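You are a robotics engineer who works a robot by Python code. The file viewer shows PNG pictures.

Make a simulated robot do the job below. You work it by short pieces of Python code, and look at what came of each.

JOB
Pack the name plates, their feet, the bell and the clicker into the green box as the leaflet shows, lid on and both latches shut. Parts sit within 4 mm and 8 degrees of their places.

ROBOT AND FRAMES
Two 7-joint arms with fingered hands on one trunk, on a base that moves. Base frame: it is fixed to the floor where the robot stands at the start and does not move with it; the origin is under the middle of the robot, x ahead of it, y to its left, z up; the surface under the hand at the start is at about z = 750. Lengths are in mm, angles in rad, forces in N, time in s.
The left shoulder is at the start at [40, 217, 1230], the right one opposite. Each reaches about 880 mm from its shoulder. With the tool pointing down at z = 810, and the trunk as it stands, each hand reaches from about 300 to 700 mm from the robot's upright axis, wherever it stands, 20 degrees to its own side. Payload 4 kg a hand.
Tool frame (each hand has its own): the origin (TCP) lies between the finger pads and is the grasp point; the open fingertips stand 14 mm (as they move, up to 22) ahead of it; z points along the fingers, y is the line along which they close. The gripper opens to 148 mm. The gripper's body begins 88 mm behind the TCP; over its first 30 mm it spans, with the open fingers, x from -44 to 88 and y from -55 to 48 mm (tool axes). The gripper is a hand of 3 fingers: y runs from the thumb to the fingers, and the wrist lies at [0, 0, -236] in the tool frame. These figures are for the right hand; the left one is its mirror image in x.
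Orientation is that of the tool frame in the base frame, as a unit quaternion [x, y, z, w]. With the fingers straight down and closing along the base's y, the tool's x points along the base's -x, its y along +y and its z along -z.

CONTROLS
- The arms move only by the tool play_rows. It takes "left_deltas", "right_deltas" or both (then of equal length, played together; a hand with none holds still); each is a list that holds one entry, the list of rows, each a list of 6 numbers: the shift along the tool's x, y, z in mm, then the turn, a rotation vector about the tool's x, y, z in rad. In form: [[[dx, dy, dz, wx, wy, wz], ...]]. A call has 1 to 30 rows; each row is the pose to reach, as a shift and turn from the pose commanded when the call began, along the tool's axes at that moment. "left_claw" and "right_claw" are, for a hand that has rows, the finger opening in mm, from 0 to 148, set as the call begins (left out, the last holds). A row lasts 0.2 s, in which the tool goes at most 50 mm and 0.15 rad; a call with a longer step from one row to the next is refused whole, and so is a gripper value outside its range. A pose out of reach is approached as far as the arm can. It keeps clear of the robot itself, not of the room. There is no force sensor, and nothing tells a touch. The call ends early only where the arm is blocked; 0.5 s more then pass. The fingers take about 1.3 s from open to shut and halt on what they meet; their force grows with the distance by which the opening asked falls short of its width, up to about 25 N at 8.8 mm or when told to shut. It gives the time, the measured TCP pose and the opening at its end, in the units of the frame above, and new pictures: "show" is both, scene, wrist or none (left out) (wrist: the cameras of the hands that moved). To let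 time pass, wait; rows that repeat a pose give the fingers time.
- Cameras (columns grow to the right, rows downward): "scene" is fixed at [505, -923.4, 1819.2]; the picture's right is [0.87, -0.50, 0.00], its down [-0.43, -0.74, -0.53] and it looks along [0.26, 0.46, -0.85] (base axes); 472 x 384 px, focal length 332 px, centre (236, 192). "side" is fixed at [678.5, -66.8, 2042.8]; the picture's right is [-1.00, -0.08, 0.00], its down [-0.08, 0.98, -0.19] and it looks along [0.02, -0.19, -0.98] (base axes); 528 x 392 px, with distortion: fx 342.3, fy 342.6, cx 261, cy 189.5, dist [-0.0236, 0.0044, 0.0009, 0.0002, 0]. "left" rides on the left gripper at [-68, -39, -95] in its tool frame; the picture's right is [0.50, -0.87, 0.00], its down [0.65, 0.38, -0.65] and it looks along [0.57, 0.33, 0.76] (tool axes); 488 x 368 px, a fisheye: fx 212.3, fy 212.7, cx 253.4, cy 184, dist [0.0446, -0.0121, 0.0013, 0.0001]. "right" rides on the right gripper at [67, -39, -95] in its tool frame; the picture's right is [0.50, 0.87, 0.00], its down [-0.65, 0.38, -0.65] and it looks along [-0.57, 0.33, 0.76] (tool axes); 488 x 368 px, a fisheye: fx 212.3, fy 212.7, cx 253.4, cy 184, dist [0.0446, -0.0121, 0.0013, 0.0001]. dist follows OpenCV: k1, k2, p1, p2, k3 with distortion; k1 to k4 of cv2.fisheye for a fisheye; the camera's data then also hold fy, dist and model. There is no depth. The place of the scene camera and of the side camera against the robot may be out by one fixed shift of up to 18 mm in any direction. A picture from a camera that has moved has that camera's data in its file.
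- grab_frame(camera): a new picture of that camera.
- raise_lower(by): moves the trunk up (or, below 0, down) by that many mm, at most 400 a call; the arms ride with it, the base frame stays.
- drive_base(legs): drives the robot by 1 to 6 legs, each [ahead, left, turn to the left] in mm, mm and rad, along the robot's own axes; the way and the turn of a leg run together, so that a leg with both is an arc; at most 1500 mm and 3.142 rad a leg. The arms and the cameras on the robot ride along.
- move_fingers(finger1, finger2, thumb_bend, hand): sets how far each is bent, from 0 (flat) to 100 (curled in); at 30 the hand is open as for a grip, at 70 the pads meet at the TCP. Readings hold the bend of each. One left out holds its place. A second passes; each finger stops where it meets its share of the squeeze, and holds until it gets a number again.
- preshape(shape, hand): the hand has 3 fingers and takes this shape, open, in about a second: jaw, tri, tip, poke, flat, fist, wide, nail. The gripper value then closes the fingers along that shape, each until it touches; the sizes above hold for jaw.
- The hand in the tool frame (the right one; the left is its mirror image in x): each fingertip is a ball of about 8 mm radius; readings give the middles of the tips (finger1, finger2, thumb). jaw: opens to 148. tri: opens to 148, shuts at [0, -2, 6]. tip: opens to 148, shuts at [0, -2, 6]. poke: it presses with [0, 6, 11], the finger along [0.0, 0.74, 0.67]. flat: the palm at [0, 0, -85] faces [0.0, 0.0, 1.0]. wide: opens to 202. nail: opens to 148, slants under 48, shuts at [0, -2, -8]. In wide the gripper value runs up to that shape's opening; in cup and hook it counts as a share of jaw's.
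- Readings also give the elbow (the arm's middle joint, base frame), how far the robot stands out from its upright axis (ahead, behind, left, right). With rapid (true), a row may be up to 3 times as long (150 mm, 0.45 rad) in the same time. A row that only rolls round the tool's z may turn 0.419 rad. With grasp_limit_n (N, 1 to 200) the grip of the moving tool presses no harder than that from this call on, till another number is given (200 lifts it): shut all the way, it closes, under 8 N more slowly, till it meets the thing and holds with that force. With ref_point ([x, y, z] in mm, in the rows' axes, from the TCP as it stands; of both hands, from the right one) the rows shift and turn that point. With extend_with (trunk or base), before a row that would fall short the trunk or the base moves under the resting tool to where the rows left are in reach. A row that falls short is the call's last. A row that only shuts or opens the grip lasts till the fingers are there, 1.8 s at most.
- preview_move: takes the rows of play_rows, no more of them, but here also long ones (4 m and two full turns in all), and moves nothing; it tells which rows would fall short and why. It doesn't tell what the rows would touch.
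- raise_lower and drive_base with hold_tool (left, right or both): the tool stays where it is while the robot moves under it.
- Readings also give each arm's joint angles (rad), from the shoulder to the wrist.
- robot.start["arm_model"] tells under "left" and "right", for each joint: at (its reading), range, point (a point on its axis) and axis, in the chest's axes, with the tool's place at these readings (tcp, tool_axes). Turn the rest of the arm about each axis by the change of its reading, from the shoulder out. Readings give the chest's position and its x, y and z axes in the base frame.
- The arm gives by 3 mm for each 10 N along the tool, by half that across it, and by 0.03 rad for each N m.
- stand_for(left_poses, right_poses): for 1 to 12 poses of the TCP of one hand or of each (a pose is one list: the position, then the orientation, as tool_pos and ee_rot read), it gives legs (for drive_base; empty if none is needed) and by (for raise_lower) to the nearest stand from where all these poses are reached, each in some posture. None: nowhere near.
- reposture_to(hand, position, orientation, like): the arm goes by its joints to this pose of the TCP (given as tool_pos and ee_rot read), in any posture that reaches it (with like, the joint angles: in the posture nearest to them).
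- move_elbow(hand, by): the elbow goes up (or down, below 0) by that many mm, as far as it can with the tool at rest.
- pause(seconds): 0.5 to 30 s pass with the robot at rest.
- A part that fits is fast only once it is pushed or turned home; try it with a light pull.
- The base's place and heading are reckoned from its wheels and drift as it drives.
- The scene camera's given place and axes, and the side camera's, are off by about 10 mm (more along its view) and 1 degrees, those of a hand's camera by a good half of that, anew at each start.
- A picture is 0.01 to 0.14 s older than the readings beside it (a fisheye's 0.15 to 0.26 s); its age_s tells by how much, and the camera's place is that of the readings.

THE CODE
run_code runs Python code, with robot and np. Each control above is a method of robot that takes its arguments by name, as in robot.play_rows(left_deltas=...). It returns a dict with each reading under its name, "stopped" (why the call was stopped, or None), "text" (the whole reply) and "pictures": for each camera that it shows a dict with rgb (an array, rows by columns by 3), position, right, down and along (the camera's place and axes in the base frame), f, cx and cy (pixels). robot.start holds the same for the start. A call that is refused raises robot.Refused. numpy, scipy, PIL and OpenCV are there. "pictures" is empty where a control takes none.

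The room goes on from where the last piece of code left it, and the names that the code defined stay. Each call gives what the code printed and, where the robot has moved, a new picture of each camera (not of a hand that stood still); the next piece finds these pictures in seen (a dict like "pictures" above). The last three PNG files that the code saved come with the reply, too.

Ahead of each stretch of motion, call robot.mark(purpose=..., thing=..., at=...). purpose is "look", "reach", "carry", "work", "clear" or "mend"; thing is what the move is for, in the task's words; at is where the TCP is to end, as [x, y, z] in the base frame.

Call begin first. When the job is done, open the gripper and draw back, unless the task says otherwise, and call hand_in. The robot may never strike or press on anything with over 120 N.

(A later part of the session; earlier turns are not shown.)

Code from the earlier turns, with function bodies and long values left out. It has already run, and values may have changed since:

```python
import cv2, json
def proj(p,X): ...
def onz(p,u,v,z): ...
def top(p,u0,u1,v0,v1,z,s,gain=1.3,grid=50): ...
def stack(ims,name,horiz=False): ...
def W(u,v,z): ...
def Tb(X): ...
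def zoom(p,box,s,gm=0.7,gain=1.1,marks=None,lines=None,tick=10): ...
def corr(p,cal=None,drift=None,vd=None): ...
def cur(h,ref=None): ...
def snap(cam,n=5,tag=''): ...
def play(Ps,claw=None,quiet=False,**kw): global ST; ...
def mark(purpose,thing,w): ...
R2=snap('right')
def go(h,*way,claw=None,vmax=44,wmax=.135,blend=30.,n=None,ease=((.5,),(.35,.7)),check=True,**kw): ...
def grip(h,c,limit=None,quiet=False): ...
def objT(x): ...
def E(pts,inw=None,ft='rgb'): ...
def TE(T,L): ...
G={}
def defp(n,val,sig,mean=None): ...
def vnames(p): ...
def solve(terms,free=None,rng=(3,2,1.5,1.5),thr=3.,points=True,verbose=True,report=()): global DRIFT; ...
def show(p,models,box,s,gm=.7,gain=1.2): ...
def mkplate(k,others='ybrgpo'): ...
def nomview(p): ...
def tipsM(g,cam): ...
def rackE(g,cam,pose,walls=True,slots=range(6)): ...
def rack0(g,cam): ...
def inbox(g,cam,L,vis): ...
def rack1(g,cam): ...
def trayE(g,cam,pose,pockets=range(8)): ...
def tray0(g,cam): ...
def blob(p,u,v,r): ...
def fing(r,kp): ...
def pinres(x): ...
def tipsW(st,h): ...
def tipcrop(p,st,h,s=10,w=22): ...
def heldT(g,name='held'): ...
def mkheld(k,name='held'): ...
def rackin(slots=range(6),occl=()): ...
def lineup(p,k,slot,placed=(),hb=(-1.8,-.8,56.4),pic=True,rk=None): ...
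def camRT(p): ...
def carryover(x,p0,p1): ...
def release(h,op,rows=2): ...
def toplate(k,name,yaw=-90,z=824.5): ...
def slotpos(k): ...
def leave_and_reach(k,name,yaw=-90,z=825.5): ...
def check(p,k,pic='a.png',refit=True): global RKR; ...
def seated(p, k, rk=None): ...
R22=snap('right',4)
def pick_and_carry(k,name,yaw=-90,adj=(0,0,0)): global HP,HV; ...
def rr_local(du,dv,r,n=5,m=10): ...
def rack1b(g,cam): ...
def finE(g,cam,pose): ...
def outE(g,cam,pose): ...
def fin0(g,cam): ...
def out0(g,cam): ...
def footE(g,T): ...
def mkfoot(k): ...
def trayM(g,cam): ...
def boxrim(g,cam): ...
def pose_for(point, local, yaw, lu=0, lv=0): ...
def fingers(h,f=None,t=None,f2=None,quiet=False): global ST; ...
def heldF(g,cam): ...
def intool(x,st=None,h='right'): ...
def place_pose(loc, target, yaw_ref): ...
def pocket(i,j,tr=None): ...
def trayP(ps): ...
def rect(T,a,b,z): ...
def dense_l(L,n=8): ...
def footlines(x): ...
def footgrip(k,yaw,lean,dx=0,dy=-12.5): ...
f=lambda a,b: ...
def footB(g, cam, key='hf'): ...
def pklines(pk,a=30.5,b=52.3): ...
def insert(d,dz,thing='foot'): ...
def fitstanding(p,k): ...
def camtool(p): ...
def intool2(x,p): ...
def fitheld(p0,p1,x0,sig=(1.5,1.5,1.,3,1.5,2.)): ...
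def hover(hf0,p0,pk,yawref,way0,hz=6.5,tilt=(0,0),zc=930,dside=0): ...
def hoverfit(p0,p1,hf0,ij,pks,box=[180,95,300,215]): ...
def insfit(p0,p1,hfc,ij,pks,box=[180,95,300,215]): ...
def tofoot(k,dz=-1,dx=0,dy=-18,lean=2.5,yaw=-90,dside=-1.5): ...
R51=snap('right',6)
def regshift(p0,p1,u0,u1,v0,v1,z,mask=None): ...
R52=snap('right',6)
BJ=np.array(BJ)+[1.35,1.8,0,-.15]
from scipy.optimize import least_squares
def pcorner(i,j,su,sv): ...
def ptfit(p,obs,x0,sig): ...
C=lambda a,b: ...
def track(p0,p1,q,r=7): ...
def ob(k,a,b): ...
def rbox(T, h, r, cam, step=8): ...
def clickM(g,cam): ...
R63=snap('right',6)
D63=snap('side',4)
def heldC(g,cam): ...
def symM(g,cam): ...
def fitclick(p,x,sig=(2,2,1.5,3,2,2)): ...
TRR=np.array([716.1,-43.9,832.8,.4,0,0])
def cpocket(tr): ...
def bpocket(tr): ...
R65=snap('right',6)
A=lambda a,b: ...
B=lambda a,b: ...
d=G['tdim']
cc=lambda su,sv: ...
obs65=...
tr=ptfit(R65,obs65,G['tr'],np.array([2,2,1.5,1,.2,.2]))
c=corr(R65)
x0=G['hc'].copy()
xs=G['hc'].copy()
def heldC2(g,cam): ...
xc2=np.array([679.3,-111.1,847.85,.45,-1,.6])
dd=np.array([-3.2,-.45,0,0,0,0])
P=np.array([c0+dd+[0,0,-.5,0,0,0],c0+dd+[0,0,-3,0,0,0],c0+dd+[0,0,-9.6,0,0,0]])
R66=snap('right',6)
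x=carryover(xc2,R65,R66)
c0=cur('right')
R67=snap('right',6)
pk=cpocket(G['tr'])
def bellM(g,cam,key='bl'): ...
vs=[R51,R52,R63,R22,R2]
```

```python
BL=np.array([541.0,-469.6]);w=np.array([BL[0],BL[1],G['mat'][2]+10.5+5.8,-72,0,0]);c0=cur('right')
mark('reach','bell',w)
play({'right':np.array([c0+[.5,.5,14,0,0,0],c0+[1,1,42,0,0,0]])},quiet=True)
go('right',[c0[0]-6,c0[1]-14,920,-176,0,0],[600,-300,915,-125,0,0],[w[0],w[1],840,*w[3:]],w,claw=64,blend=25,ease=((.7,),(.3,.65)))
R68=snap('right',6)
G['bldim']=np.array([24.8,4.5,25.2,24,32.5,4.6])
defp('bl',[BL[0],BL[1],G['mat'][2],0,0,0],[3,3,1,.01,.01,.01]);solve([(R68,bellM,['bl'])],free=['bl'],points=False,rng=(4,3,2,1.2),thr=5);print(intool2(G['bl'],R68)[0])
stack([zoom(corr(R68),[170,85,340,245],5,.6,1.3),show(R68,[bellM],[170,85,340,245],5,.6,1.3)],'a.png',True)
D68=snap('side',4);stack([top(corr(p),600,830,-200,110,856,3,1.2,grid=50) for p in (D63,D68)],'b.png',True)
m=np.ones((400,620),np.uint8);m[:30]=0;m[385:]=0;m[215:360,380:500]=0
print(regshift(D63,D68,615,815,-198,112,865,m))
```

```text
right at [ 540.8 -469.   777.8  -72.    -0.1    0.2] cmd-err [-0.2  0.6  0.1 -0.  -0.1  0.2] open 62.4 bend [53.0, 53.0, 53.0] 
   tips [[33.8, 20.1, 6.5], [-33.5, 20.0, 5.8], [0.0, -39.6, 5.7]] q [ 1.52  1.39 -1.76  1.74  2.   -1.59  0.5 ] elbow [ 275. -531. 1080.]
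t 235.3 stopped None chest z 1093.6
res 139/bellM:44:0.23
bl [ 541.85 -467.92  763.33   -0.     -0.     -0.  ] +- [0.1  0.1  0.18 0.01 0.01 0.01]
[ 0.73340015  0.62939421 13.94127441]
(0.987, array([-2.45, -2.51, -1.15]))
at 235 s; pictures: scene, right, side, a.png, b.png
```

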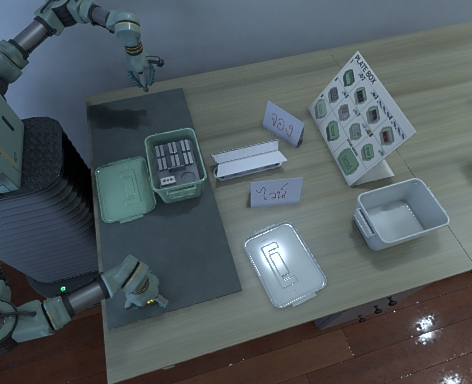

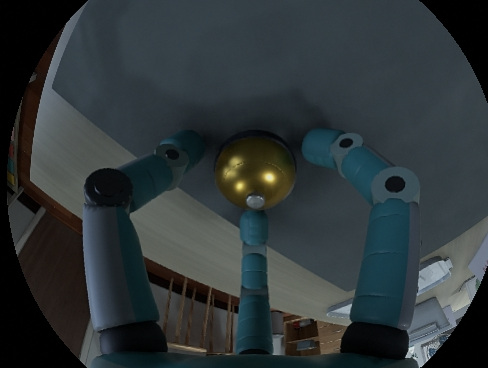

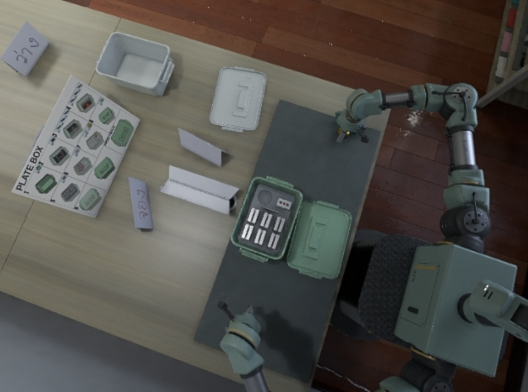

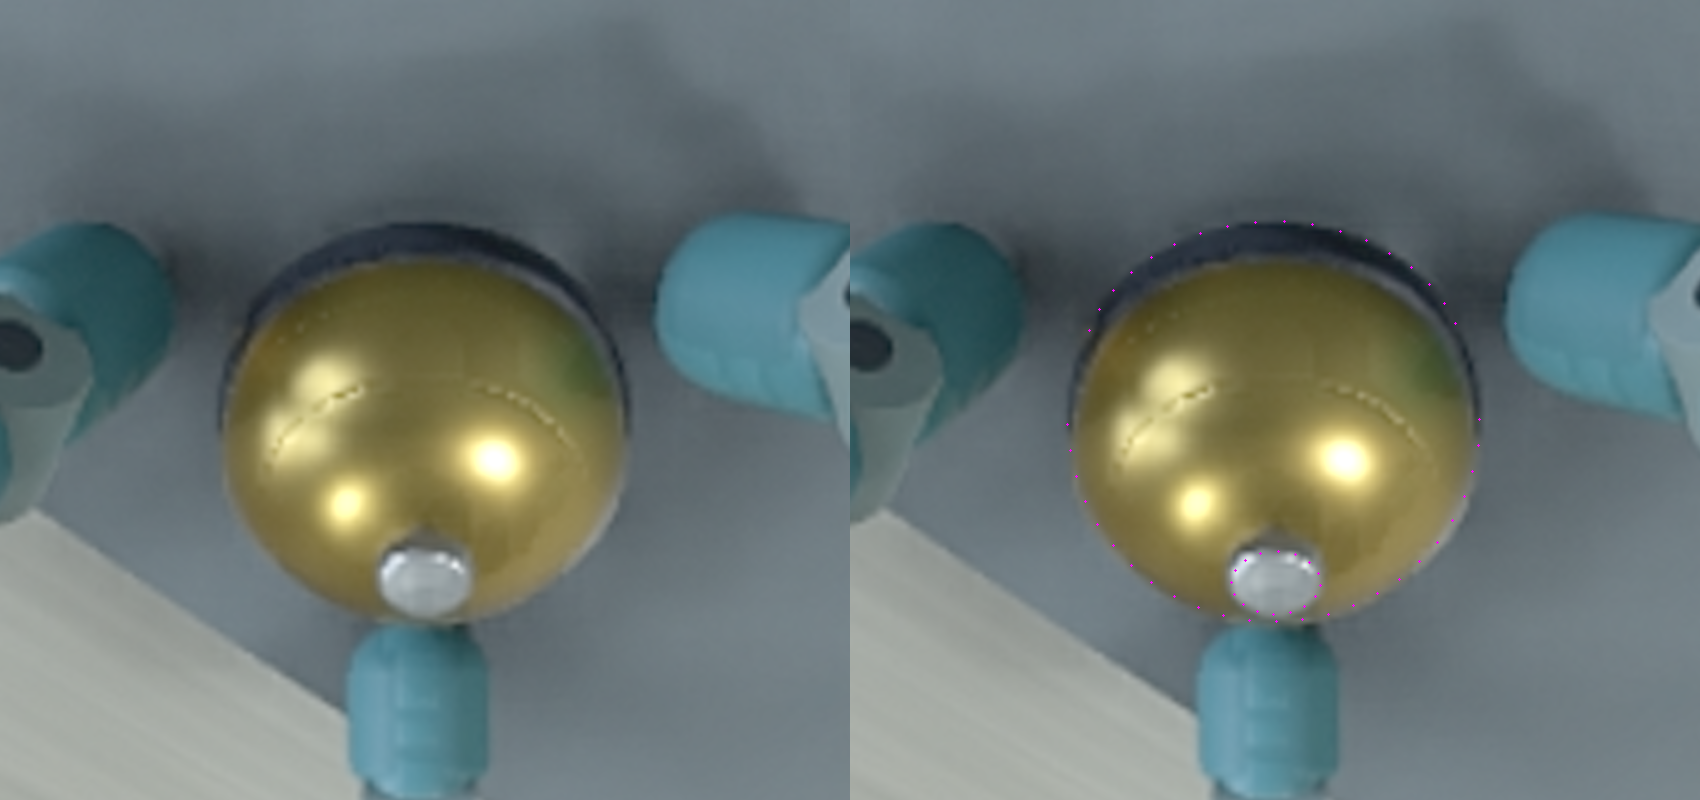

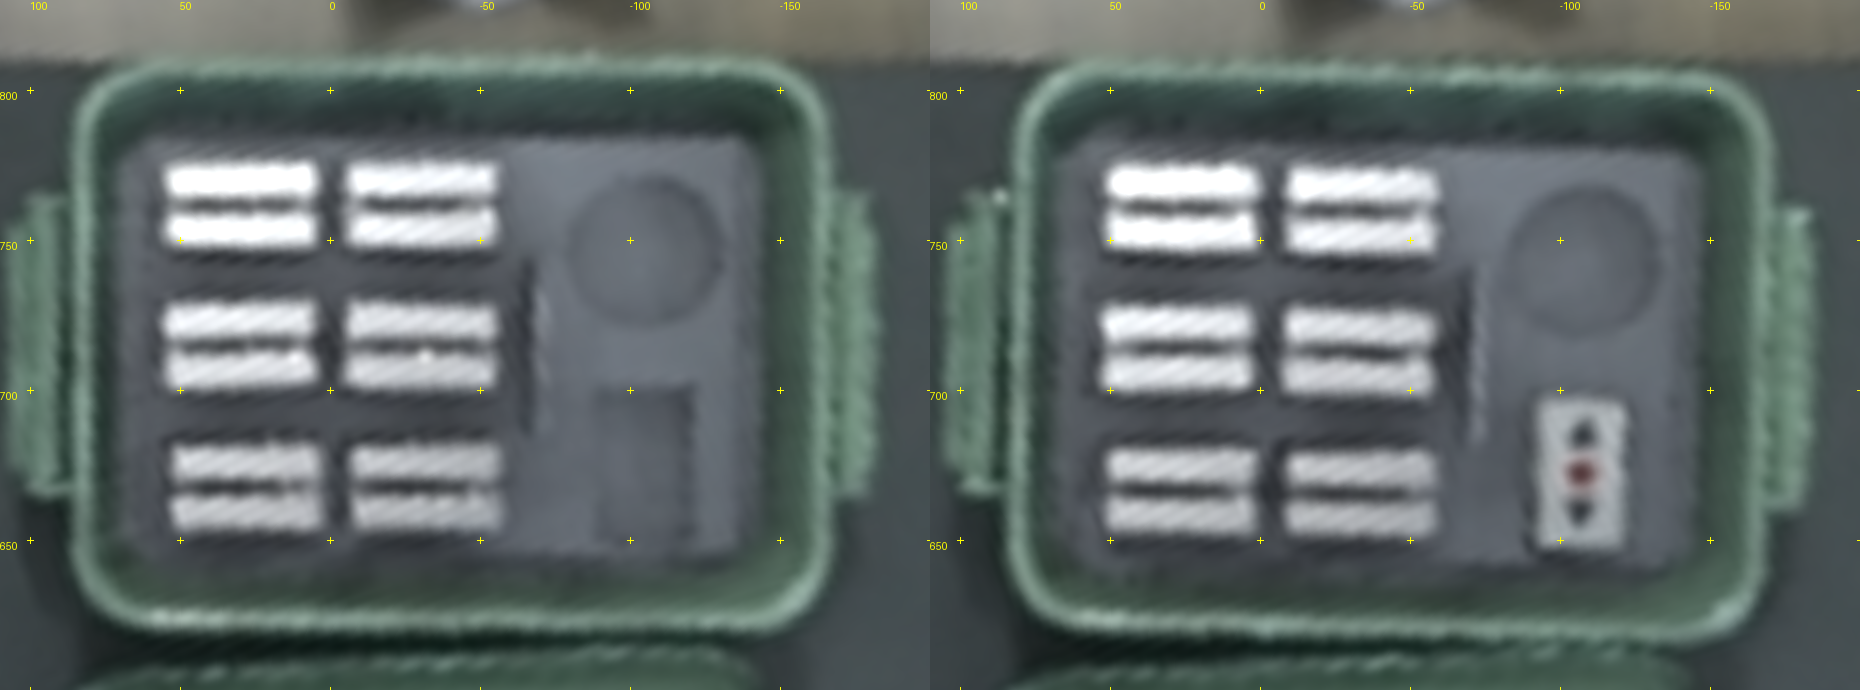

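```python
TRR=TRR+[-2.45,-2.5,0,-1.15,0,0];BJ=BJ+[-2.45,-2.5,0,-1.15]
defp('bl',[BL[0],BL[1],G['mat'][2],0,0,0],[3,3,.01,.01,.01,.01]);defp('bldim',G['bldim'],[1,1,1,1,1,.3])
solve([(R68,bellM,['bl','bldim'])],free=['bl','bldim'],points=False,rng=(3,2,1.2),thr=5);xb0=G['bl'].copy();print(intool2(xb0,R68)[0])
grip('right',36,limit=14)
robot.grab_frame(camera='right');R69=snap('right',6)
defp('bl',carryover(xb0,R68,R69),[2,2,1,.01,1.5,1.5]);solve([(R69,bellM,['bl'])],free=['bl'],points=False,rng=(3,2,1.2),thr=5);xb=G['bl'].copy();print(intool2(xb,R69)[0])
stack([zoom(corr(R69),[170,85,340,245],5,.6,1.3),show(R69,[bellM],[170,85,340,245],5,.6,1.3)],'a.png',True)
```

```text
res 139/bellM:43:0.13
bl [ 542.84 -468.98  761.39   -0.      0.     -0.  ] +- [0.24 0.21 0.01 0.01 0.01 0.01]
bldim [25.3   5.48 24.84 24.74 32.84  4.83] +- [0.26 0.62 0.16 0.77 0.37 0.12]
[-0.59415239  1.24394879 15.86653905]
right at [ 541.1 -468.7  778.   -71.9   -0.1    0.2] cmd-err [ 0.1  0.9  0.3  0.1 -0.1  0.2] open 44.5 bend [58.0, 59.0, 58.0] 
   tips [[26.0, 14.2, 4.6], [-25.0, 14.0, 4.8], [0.3, -27.2, 4.5]] q [ 1.52  1.39 -1.76  1.74  2.   -1.59  0.5 ] elbow [ 275. -531. 1080.]
t 236.5 stopped None chest z 1093.6
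res 141/bellM:27:0.21
bl [ 544.76 -468.75  761.69    0.05    1.85   -0.34] +- [0.3  0.29 0.27 0.01 1.25 1.3 ]
[-1.2622009   2.73733595 15.66581199]
at 237 s; pictures: scene, right, side, a.png
```

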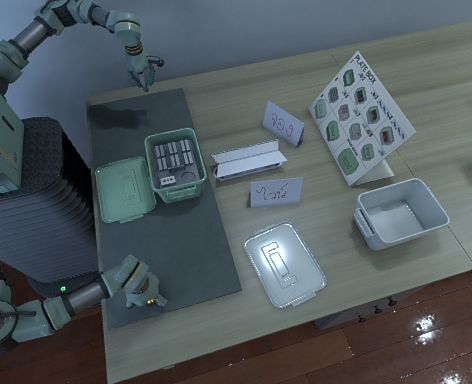

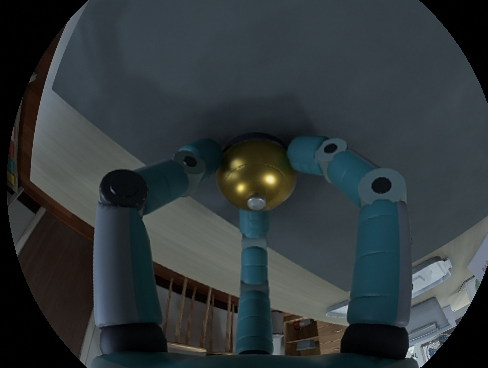

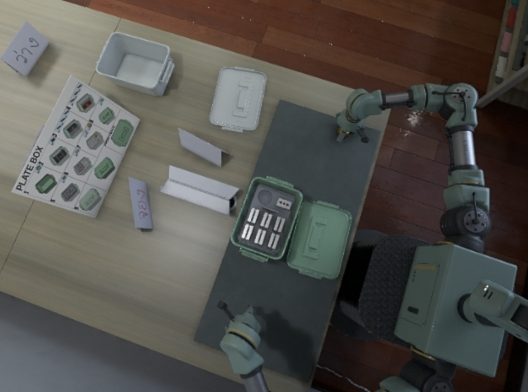

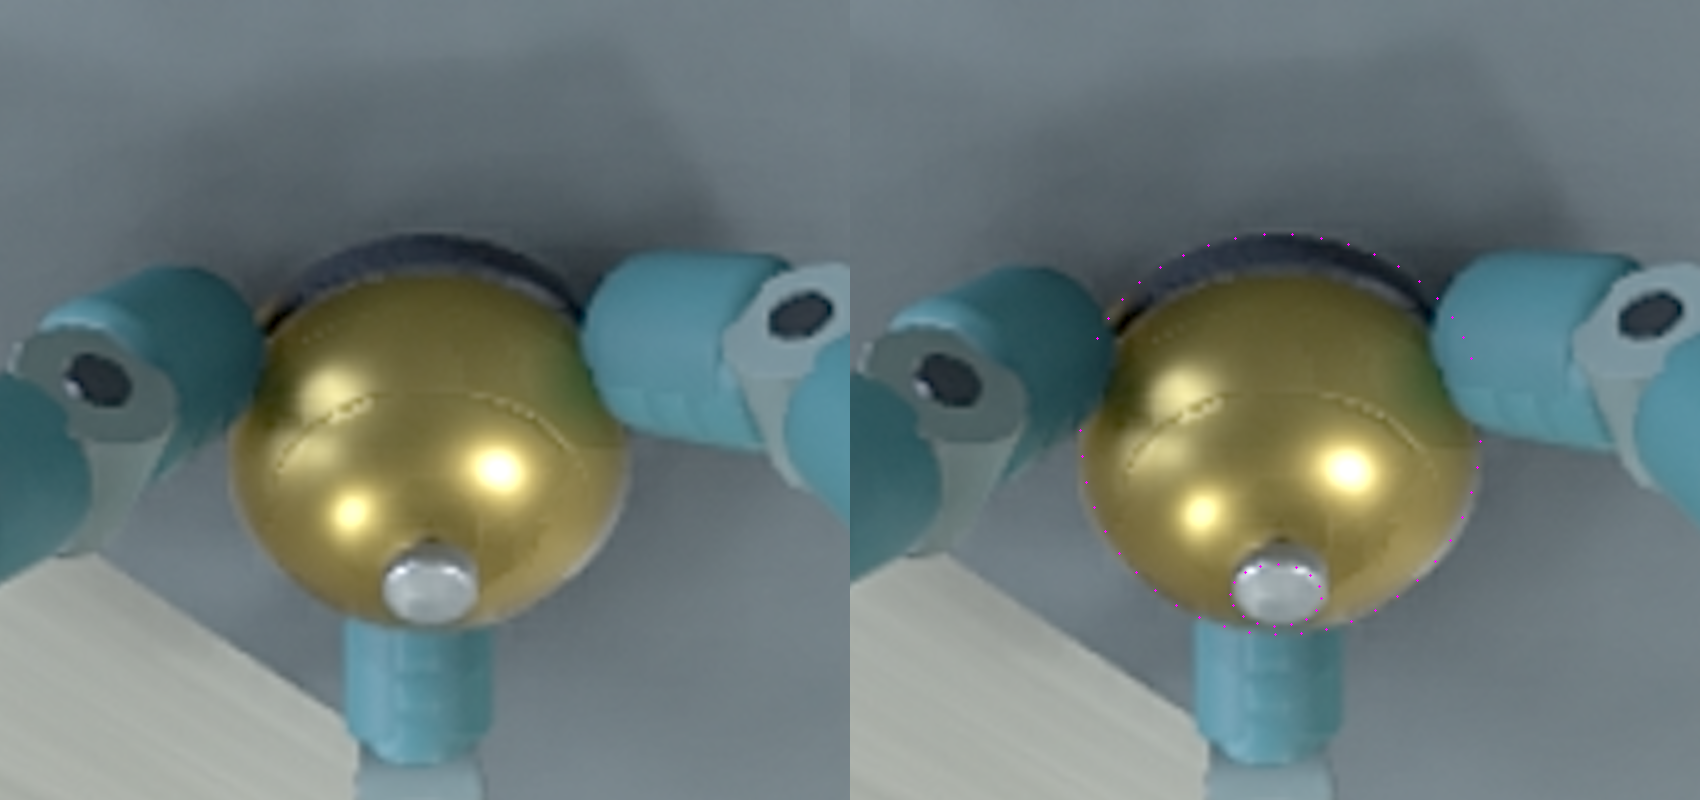

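```python
pk=bpocket(TRR);print(pk)
c0=cur('right');mark('carry','bell',[pk[0],pk[1],pk[2]+20])
play({'right':np.array([c0+[0,0,5,0,0,0],c0+[0,0,14,0,0,0]])})
robot.grab_frame(camera='right');R70=snap('right',4)
defp('bl',carryover(xb,R69,R70),[2,2,2,.01,2,2]);solve([(R70,bellM,['bl'])],free=['bl'],points=False,rng=(3,2,1.2),thr=5);xb=G['bl'].copy();print(intool2(xb,R70)[0])
stack([zoom(corr(R69),[190,105,320,235],6,.6,1.3),zoom(corr(R70),[190,105,320,235],6,.6,1.3)],'a.png',True)
```

```text
[ 744.7941442  -113.81243241  842.7663492 ]
right at [ 541.3 -469.4  791.1  -71.9   -0.1    0.2] cmd-err [ 0.3  0.2 -0.6  0.1 -0.1  0.2] open 43.5 bend [59.0, 59.0, 59.0] 
   tips [[25.2, 15.1, 4.4], [-25.0, 14.0, 4.8], [0.3, -27.2, 4.5]] q [ 1.54  1.4  -1.74  1.74  2.03 -1.64  0.52] elbow [ 270. -534. 1087.]
t 237.4 stopped None chest z 1093.6
res 142/bellM:29:0.20
bl [ 543.55 -470.77  774.07    0.19    2.77   -1.35] +- [0.31 0.29 0.27 0.01 1.28 1.4 ]
[-1.74849943  2.93844069 16.48432855]
at 237 s; pictures: scene, right, side, a.png
```

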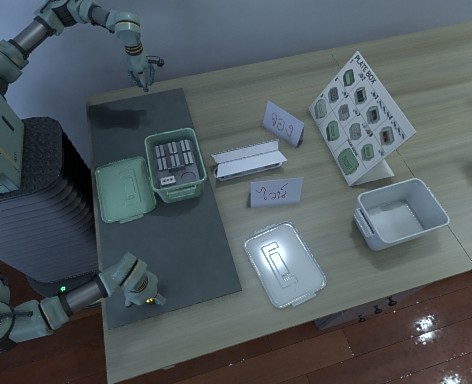

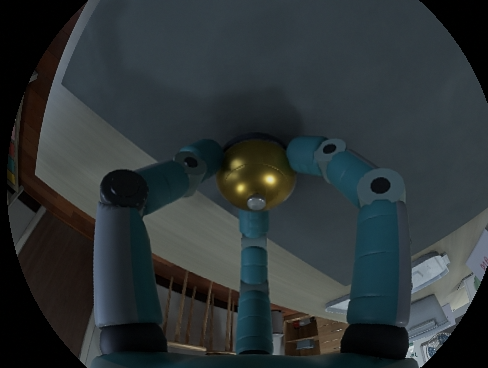

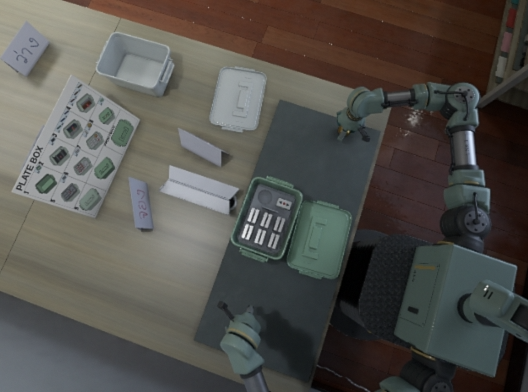

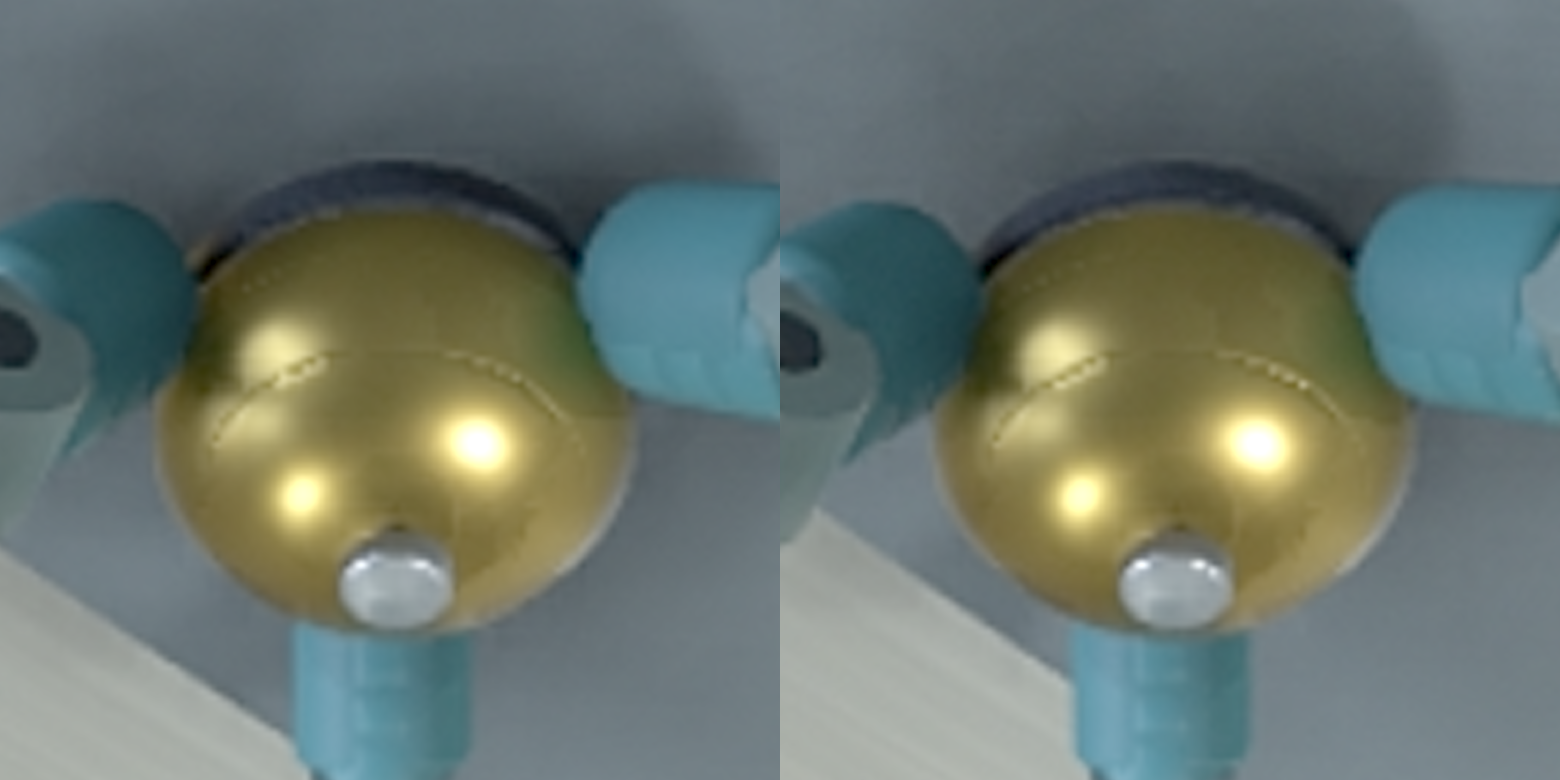

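```python
w=pose_for((pk[0],pk[1],pk[2]+4.5),(-.6,1.6,16.2),-73);print(w.round(1));c0=cur('right')
mark('carry','bell',w)
go('right',[c0[0]+4,c0[1]+6,835,*c0[3:]],[672,-255,922,*w[3:]],[w[0]-10,w[1]-10,922,*w[3:]],[w[0]-1,w[1]+1,895,*w[3:]],w,blend=25)
R71=snap('right',6)
G['bl']=carryover(xb,R70,R71);print(G['bl'])
defp('tr',TRR,[3,3,2,1,.3,.3]);G['tr']=TRR.copy()
show(R71,[trayM,bellM],[60,0,420,250],4,.6,1.4).save('a.png')
zoom(corr(R71),[190,95,320,225],8,.6,1.6).save('b.png')
```

```text
[ 743.1 -113.7  863.5  -73.     0.     0. ]
right at [ 743.3 -113.2  863.7  -72.9    0.     0. ] cmd-err [0.2 0.5 0.2 0.1 0.  0. ] open 43.7 bend [59.0, 59.0, 59.0] 
   tips [[25.9, 14.3, 5.1], [-25.0, 14.0, 4.8], [-0.3, -26.8, 5.3]] q [ 1.67  0.4  -1.74  1.25  2.25 -1.78  1.08] elbow [ 528. -297. 1124.]
t 241.3 stopped None chest z 1092.0
[ 746.68758928 -114.94089001  847.14706538   -1.11723408    2.35111661   -1.61355531]
at 241 s; pictures: scene, right, side, a.png, b.png
```

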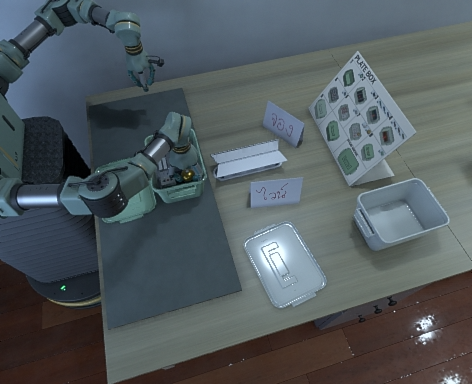

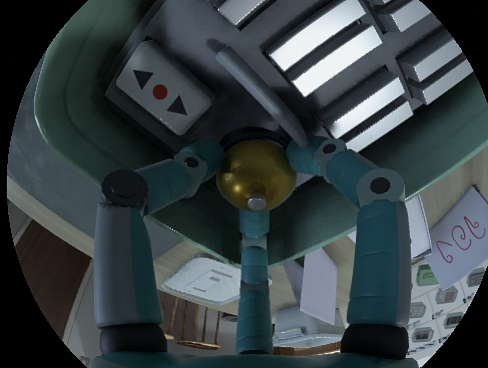

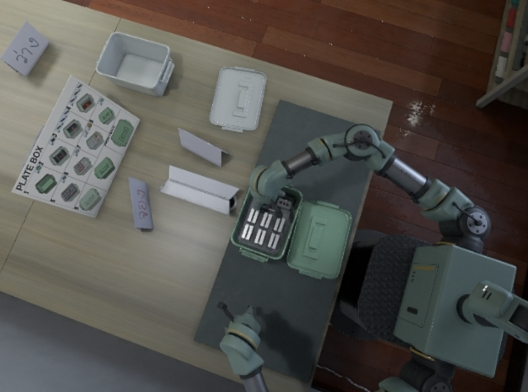

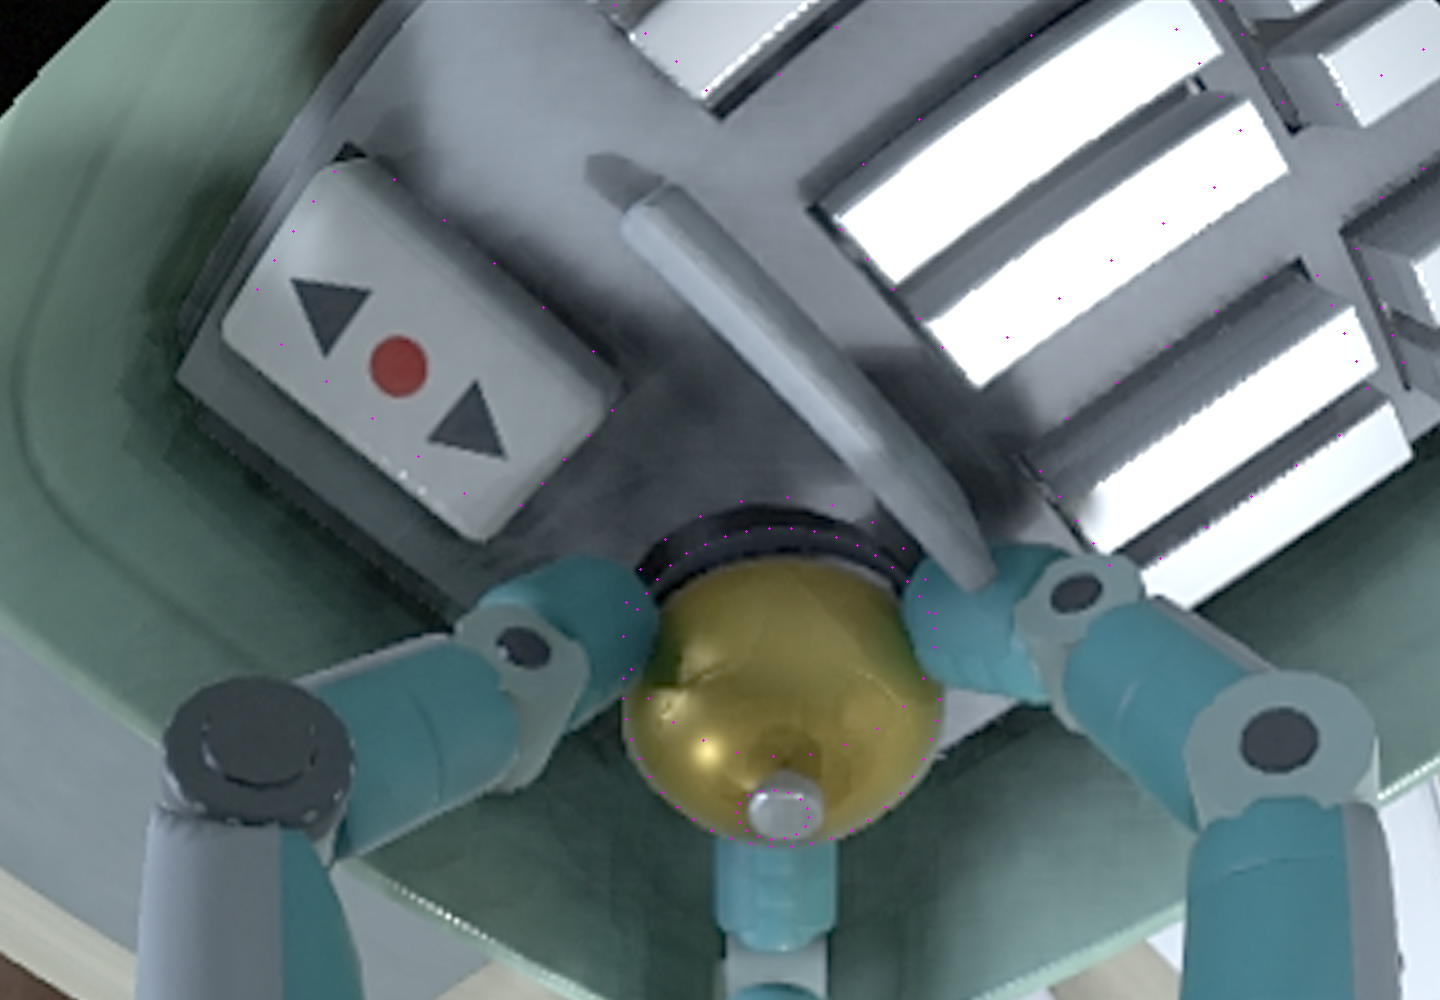

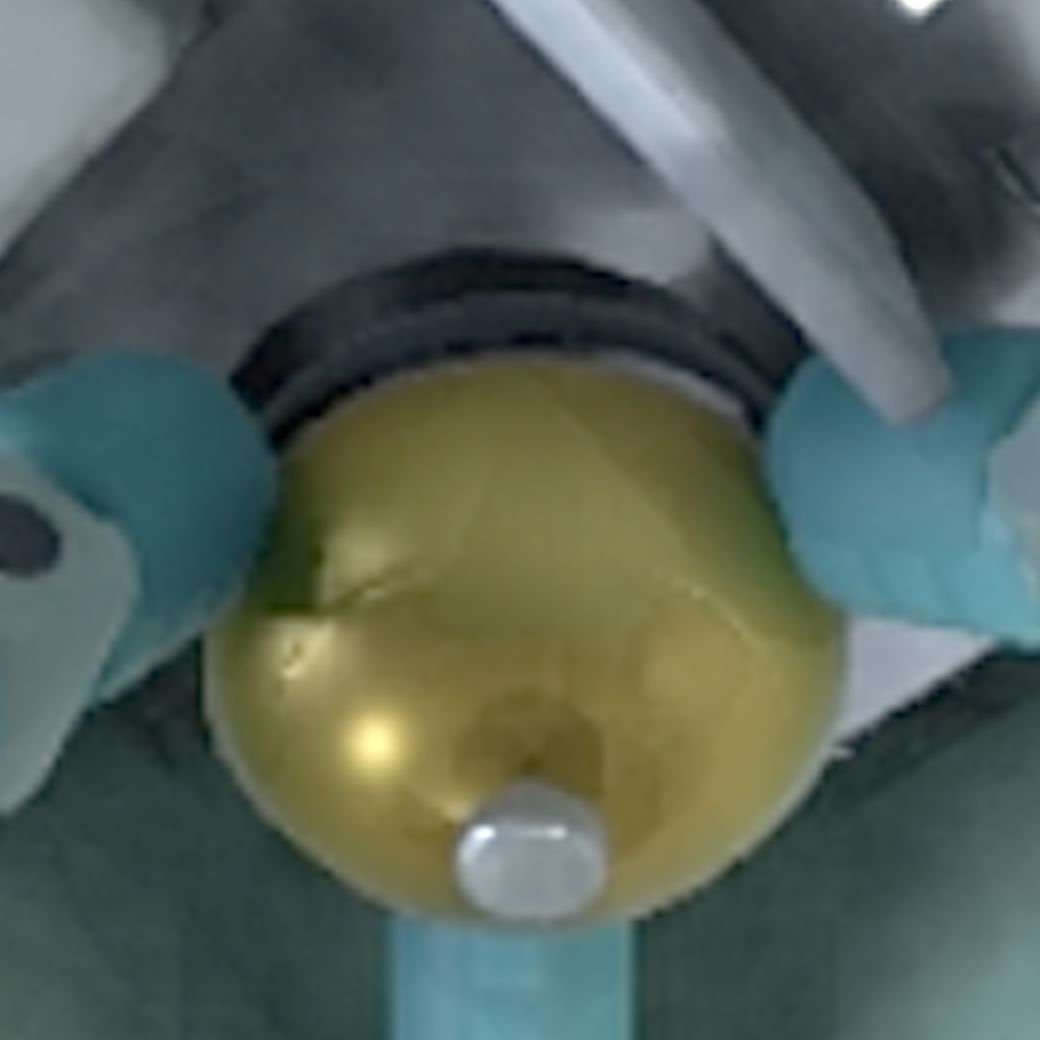

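```python
A=lambda a,b:(60+a/4,b/4);B=lambda a,b:(190+a/8,95+b/8);d=G['tdim']
obs71=[(np.array([d[8]-26.15,-67.5+16.05,d[10]]),A(350,143)),(pcorner(0,0,-1,-1),A(806,207)),(pcorner(-1,0,1,-1),A(720,122)),(pcorner(1,0,-1,1),A(1301,258)),(pcorner(1,0,-1,-1),A(1014,457)),(pcorner(0,0,1,1),A(1297,135)),(pcorner(1,1,-1,-1),A(1340,233))]
tr=ptfit(R71,obs71,TRR,np.array([2,2,1.5,1,.2,.2]));pk=bpocket(tr);print(tr.round(2),pk.round(2));c=corr(R71)
def arcfit(qs,z,r):
    Pp=np.array([Tb(onz(c,*q,z))[:2] for q in qs]);s=least_squares(lambda x:np.linalg.norm(Pp-x,axis=1)-r,pk[:2]);return s.x.round(2),s.fun.round(1)
qp=[B(228,380),B(270,335),B(340,285),B(420,256),B(490,245),B(560,254),B(640,282),B(720,325)]
qb=[B(262,410),B(300,368),B(360,330),B(430,302),B(510,289),B(590,297),B(660,322),B(730,368)]
print('pocket',arcfit(qp[:7],pk[2],26))
for z in (846,847,848): print('base',z,arcfit(qb,z,25.1))
defp('bl',G['bl'],[2,2,1,.01,2,2]);solve([(R71,bellM,['bl'])],free=['bl'],points=False,rng=(2,1.2),thr=4)
circ=lambda x,r,z:np.array([W(x[0]+r*np.cos(t),x[1]+r*np.sin(t),z) for t in np.linspace(0,2*np.pi,60)])
stack([zoom(c,[210,115,300,160],10,.5,3),zoom(c,[210,115,300,160],10,.5,3,lines=[circ(pk,26,pk[2]),circ(G['bl'],25.2,G['bl'][2])])],'b.png')
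```

```text
px res [-1.6 -0.4  0.9 -0.3  0.7 -1.3  2.8 -1.4  2.3 -0.1 -8.6  5.9  3.1 -2.1]
[712.92 -47.01 835.91  -0.62   0.62  -0.11] [ 744.21 -114.45  845.21]
pocket (array([ 743.75, -114.97]), array([-0.1, -0.2,  0. ,  0.2,  0.4,  0. , -0.4]))
base 846 (array([ 746.3 , -115.51]), array([-0.2, -0. , -0.1,  0.1,  0.3,  0.2, -0.1, -0.3]))
base 847 (array([ 745.96, -115.17]), array([-0.2, -0.1, -0.1,  0.1,  0.3,  0.2, -0.1, -0.4]))
base 848 (array([ 745.63, -114.82]), array([-0.3, -0.1, -0.1,  0.1,  0.3,  0.2, -0.1, -0.4]))
res 143/bellM:22:0.44
bl [ 746.7  -115.06  847.97   -1.12    3.82   -0.16] +- [0.37 0.38 0.32 0.01 1.53 1.65]
at 241 s; pictures: b.png
```

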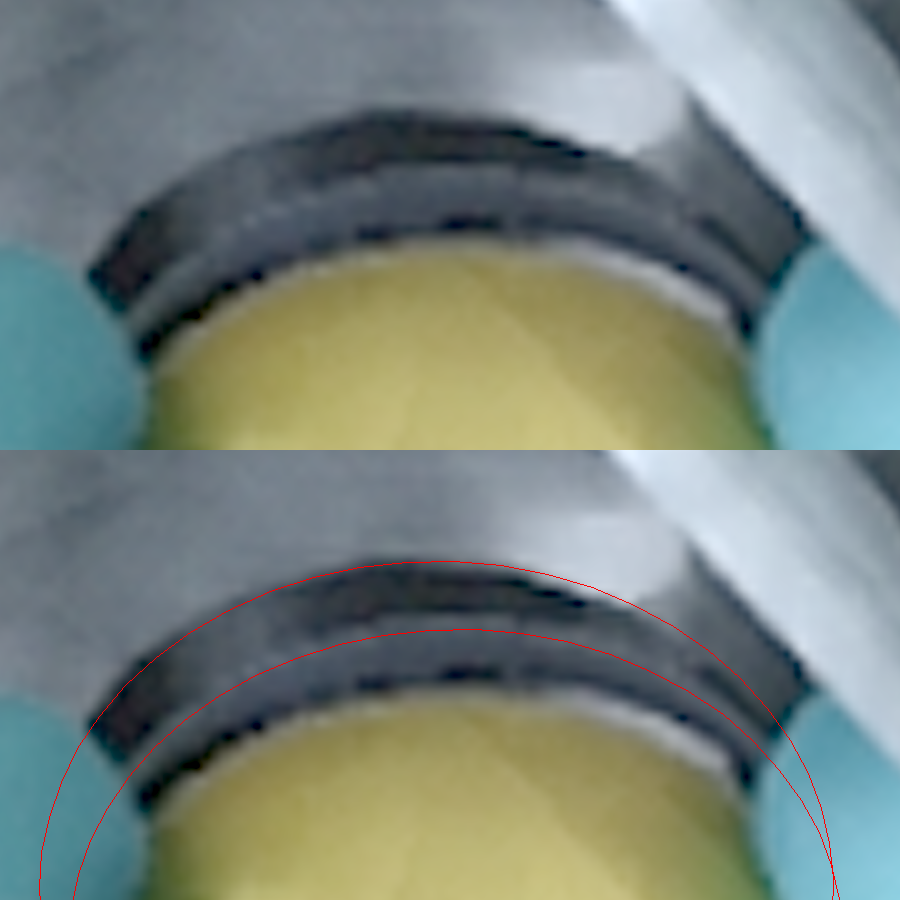

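```python
obs71[5]=(pcorner(0,1,1,-1),A(1297,135))
tr=ptfit(R71,obs71,TRR,np.array([2,2,1.5,1,.2,.2]));pk=bpocket(tr);print(tr.round(2),pk.round(2))
Cq=lambda a,b:(210+a/10,115+b/10)
qp=[Cq(86,272),Cq(145,205),Cq(250,147),Cq(375,108),Cq(510,118),Cq(630,158)]
qb=[Cq(125,322),Cq(190,255),Cq(280,203),Cq(380,172),Cq(470,162),Cq(560,170),Cq(650,205),Cq(720,250),Cq(765,288)]
print('pocket',arcfit(qp,pk[2],26.1))
for z in (845,846,847,848): print('base',z,arcfit(qb,z,25.1))
print(Tb(camtool(R71)[0]))
```

```text
px res [-0.5 -0.3  0.1  0.6  0.5 -0.2 -0.1 -0.1  0.3  0.2 -0.7  0.5  0.2 -0.7]
[713.36 -47.9  833.93  -1.13   0.24  -0.14] [ 744.03 -115.56  843.7 ]
pocket (array([ 744.23, -115.43]), array([-0.1,  0.1, -0.2,  0.3, -0.1, -0.1]))
base 845 (array([ 747.06, -115.18]), array([ 0.2, -0. , -0.2, -0.1,  0.1,  0.2, -0. , -0.1,  0.1]))
base 846 (array([ 746.71, -114.85]), array([ 0.1, -0. , -0.2, -0.1,  0.1,  0.3, -0. , -0.1,  0. ]))
base 847 (array([ 746.37, -114.53]), array([ 0. , -0. , -0.1, -0.1,  0.1,  0.3, -0. , -0.2, -0. ]))
base 848 (array([ 746.02, -114.21]), array([-0. , -0.1, -0.1, -0. ,  0.2,  0.3, -0. , -0.2, -0.1]))
[ 743.48862616 -113.51430662  863.4       ]
at 241 s; pictures: none, as the robot has not moved
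```

```python
xb2=np.array([746.3,-114.45,847.3,0,0,0])
insert([-2.05,-.7,0],7.2,'bell')
R72=snap('right',6);c=corr(R72)
q72=track(R71,R72,[q for _,q in obs71],5);print(np.round(np.array(q72)-[q for _,q in obs71],1))
tr=ptfit(R72,[(l,q) for (l,_),q in zip(obs71,q72)],TRR,np.array([2,2,1.5,1,.2,.2]));pk=bpocket(tr);x=carryover(xb2,R71,R72);print((x[:3]-pk).round(2))
stack([zoom(corr(R71),[200,105,310,165],9,.5,2.5),zoom(c,[200,105,310,165],9,.5,2.5)],'b.png')
```

```text
right at [ 739.6 -114.2  856.4  -72.9    0.     0. ] cmd-err [-1.4  0.2  0.1  0.1  0.   0. ] open 43.3 bend [59.0, 59.0, 59.0] 
   tips [[24.9, 15.1, 4.5], [-25.0, 14.0, 4.8], [-0.3, -26.8, 5.3]] q [ 1.66  0.41 -1.74  1.26  2.24 -1.77  1.08] elbow [ 525. -298. 1121.]
t 242.4 stopped None chest z 1092.1
[[ 1.8 -2.5]
 [ 8.  -1.8]
 [ 8.  -2. ]
 [ 8.  -4.2]
 [ 7.8  2. ]
 [-6.2 -2.2]
 [ 7.5 -7.5]]
px res [ 1.1  1.9 -1.6  0.3 -1.8 -0.1 -3.3  0.1 -0.1 -4.   9.5 -1.1 -3.1  2.7]
[-0.23 -3.16  1.31]
at 242 s; pictures: scene, right, side, b.png
```

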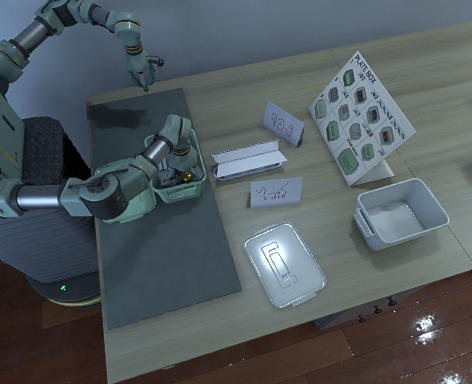

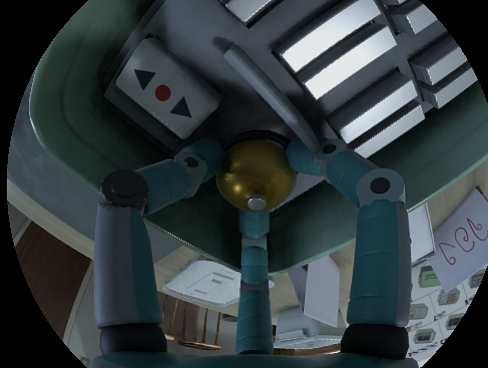

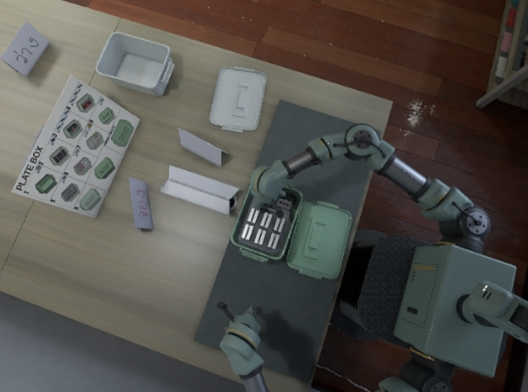

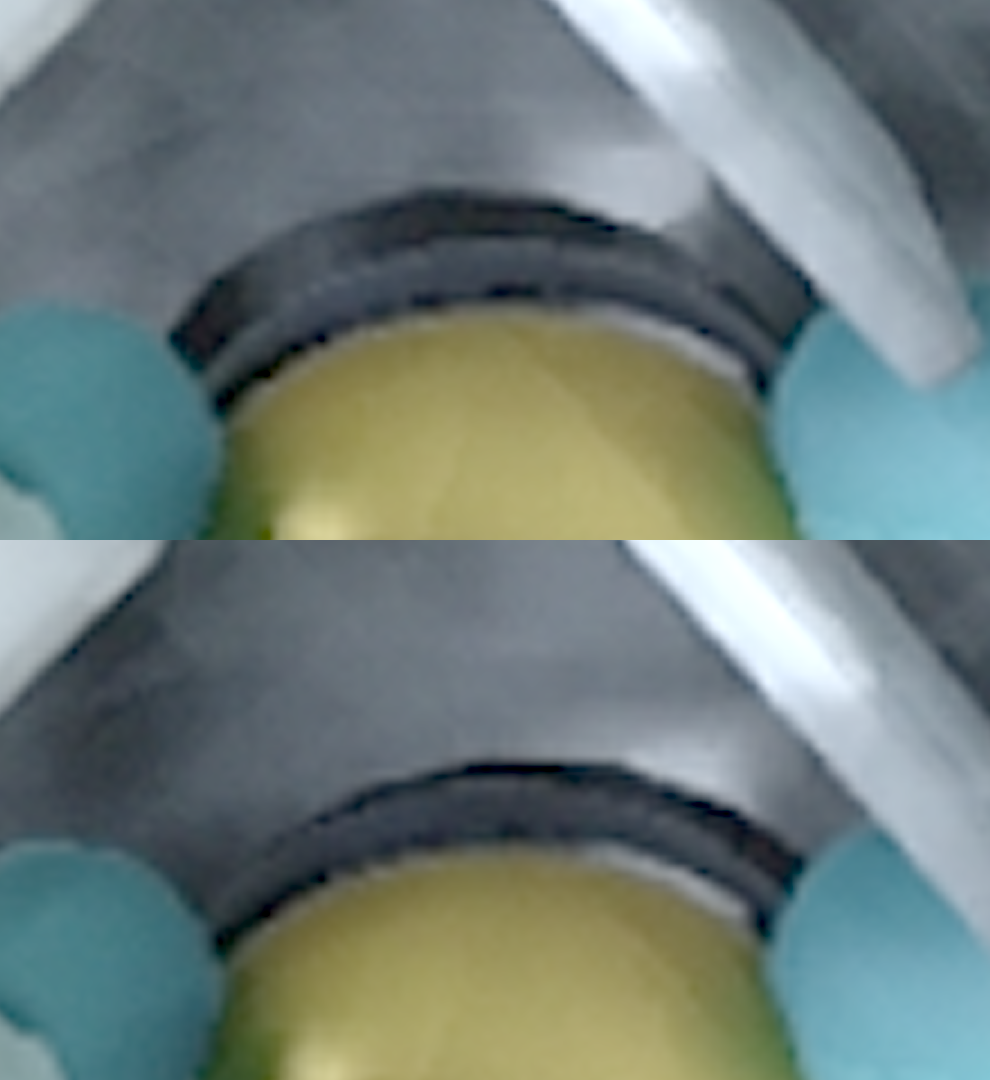

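```python
def track2(p0,p1,q0,q1,r=5):
    a,b=[cv2.resize(p['rgb'].mean(2).astype(np.float32),None,fx=4,fy=4,interpolation=cv2.INTER_CUBIC) for p in(p0,p1)];out=[]
    for (x,y),(x1,y1) in zip(q0,q1):
        X,Y=int(round(x*4+1.5)),int(round(y*4+1.5));X1,Y1=int(round(x1*4+1.5)),int(round(y1*4+1.5));R=r*4;S=R+20
        t=a[Y-R:Y+R,X-R:X+R];w=b[Y1-S:Y1+S,X1-S:X1+S];m=cv2.matchTemplate(w,t,cv2.TM_CCOEFF_NORMED);j,i=np.unravel_index(m.argmax(),m.shape)
        out.append((x+(X1-S+i-(X-R))/4,y+(Y1-S+j-(Y-R))/4))
    return out
tr71=np.array([713.36,-47.9,833.93,-1.13,.24,-.14])
q1=proj(c,objT(tr71)(np.array([l for l,_ in obs71])));q72=track2(R71,R72,[q for _,q in obs71],q1)
tr=ptfit(R72,[(l,q) for (l,_),q in zip(obs71,q72)],tr71,np.array([2,2,2,1,.1,.1]));pk=bpocket(tr);print(tr.round(2),(x[:3]-pk).round(2))
stack([zoom(c,[200,105,310,165],9,.5,2.5,lines=[circ(pk,26,pk[2])]),zoom(c,[200,105,310,165],9,.5,2.5,lines=[circ(x,25.1,x[2])])],'b.png')
```

```text
px res [-2.   0.6 -1.7  0.8 -0.2  1.1  0.6  2.   2.9 -8.3 -0.7  2.   1.   1.9]
[712.84 -45.78 833.44  -1.15   0.12  -0.32] [ 0.01 -1.6  -4.87]
at 242 s; pictures: b.png
```

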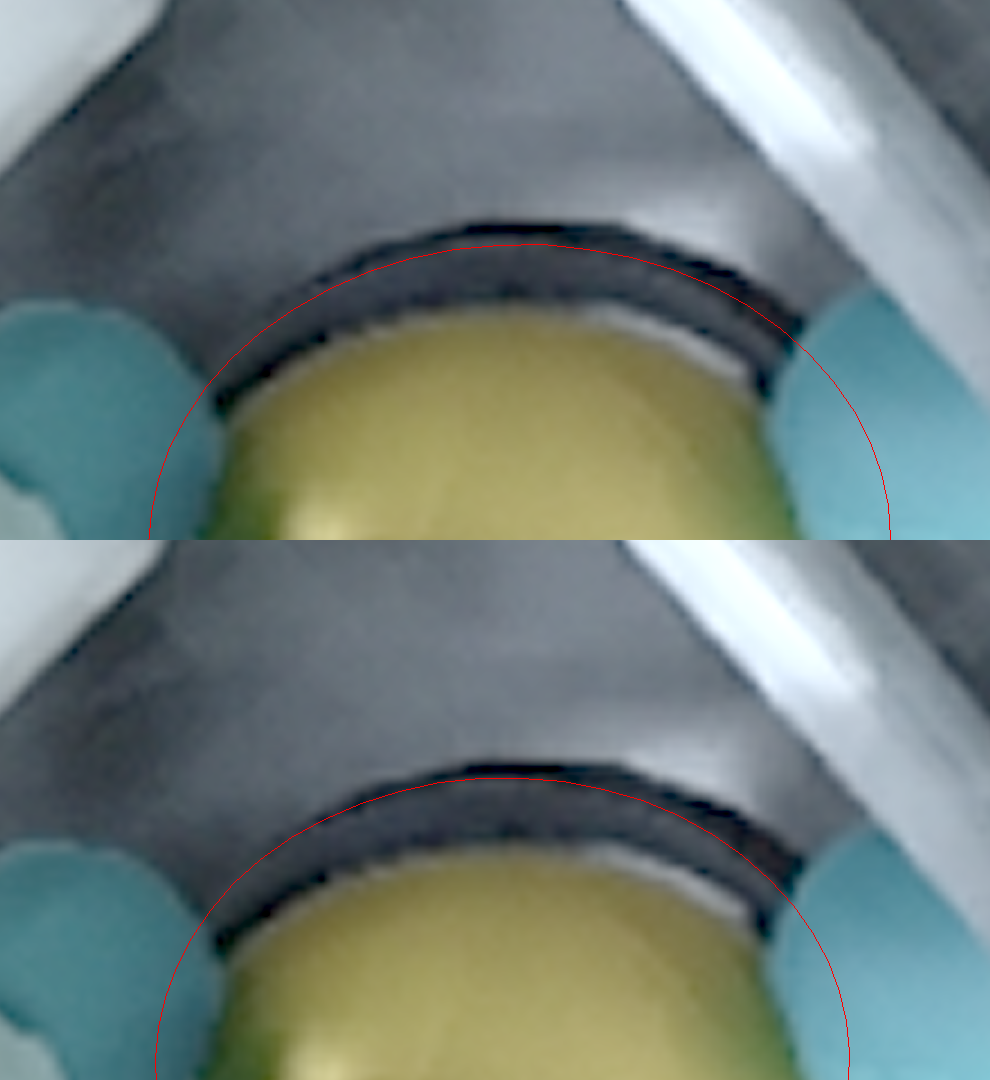

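```python
oo=[(l,q) for i,((l,_),q) in enumerate(zip(obs71,q72)) if i!=4]
tr=ptfit(R72,oo,tr71,np.array([2,2,2,1,.1,.1]));pk=bpocket(tr);print(tr.round(2),(x[:3]-pk).round(2))
D=lambda a,b:(200+a/9,105+b/9)
print(arcfit([D(290,292),D(350,258),D(470,222),D(620,226),D(735,272),D(800,315)],pk[2],26.1),pk)
zoom(c,[200,105,310,165],9,.5,2.5,lines=[circ(pk,26,pk[2]),circ(x,25.1,x[2])]).save('b.png')
```

```text
px res [-0.2  0.1 -0.7 -0.4  0.8  0.2  0.4  0.  -1.1  0.3  0.7 -0.1]
[712.7  -44.94 832.18  -0.78   0.24  -0.13] [-0.33 -2.62 -3.36]
(array([ 743.09, -112.48]), array([-0.1, -0. ,  0.1,  0.1, -0.1,  0. ])) [ 743.79064422 -112.41250875  841.92585289]
at 242 s; pictures: b.png
```

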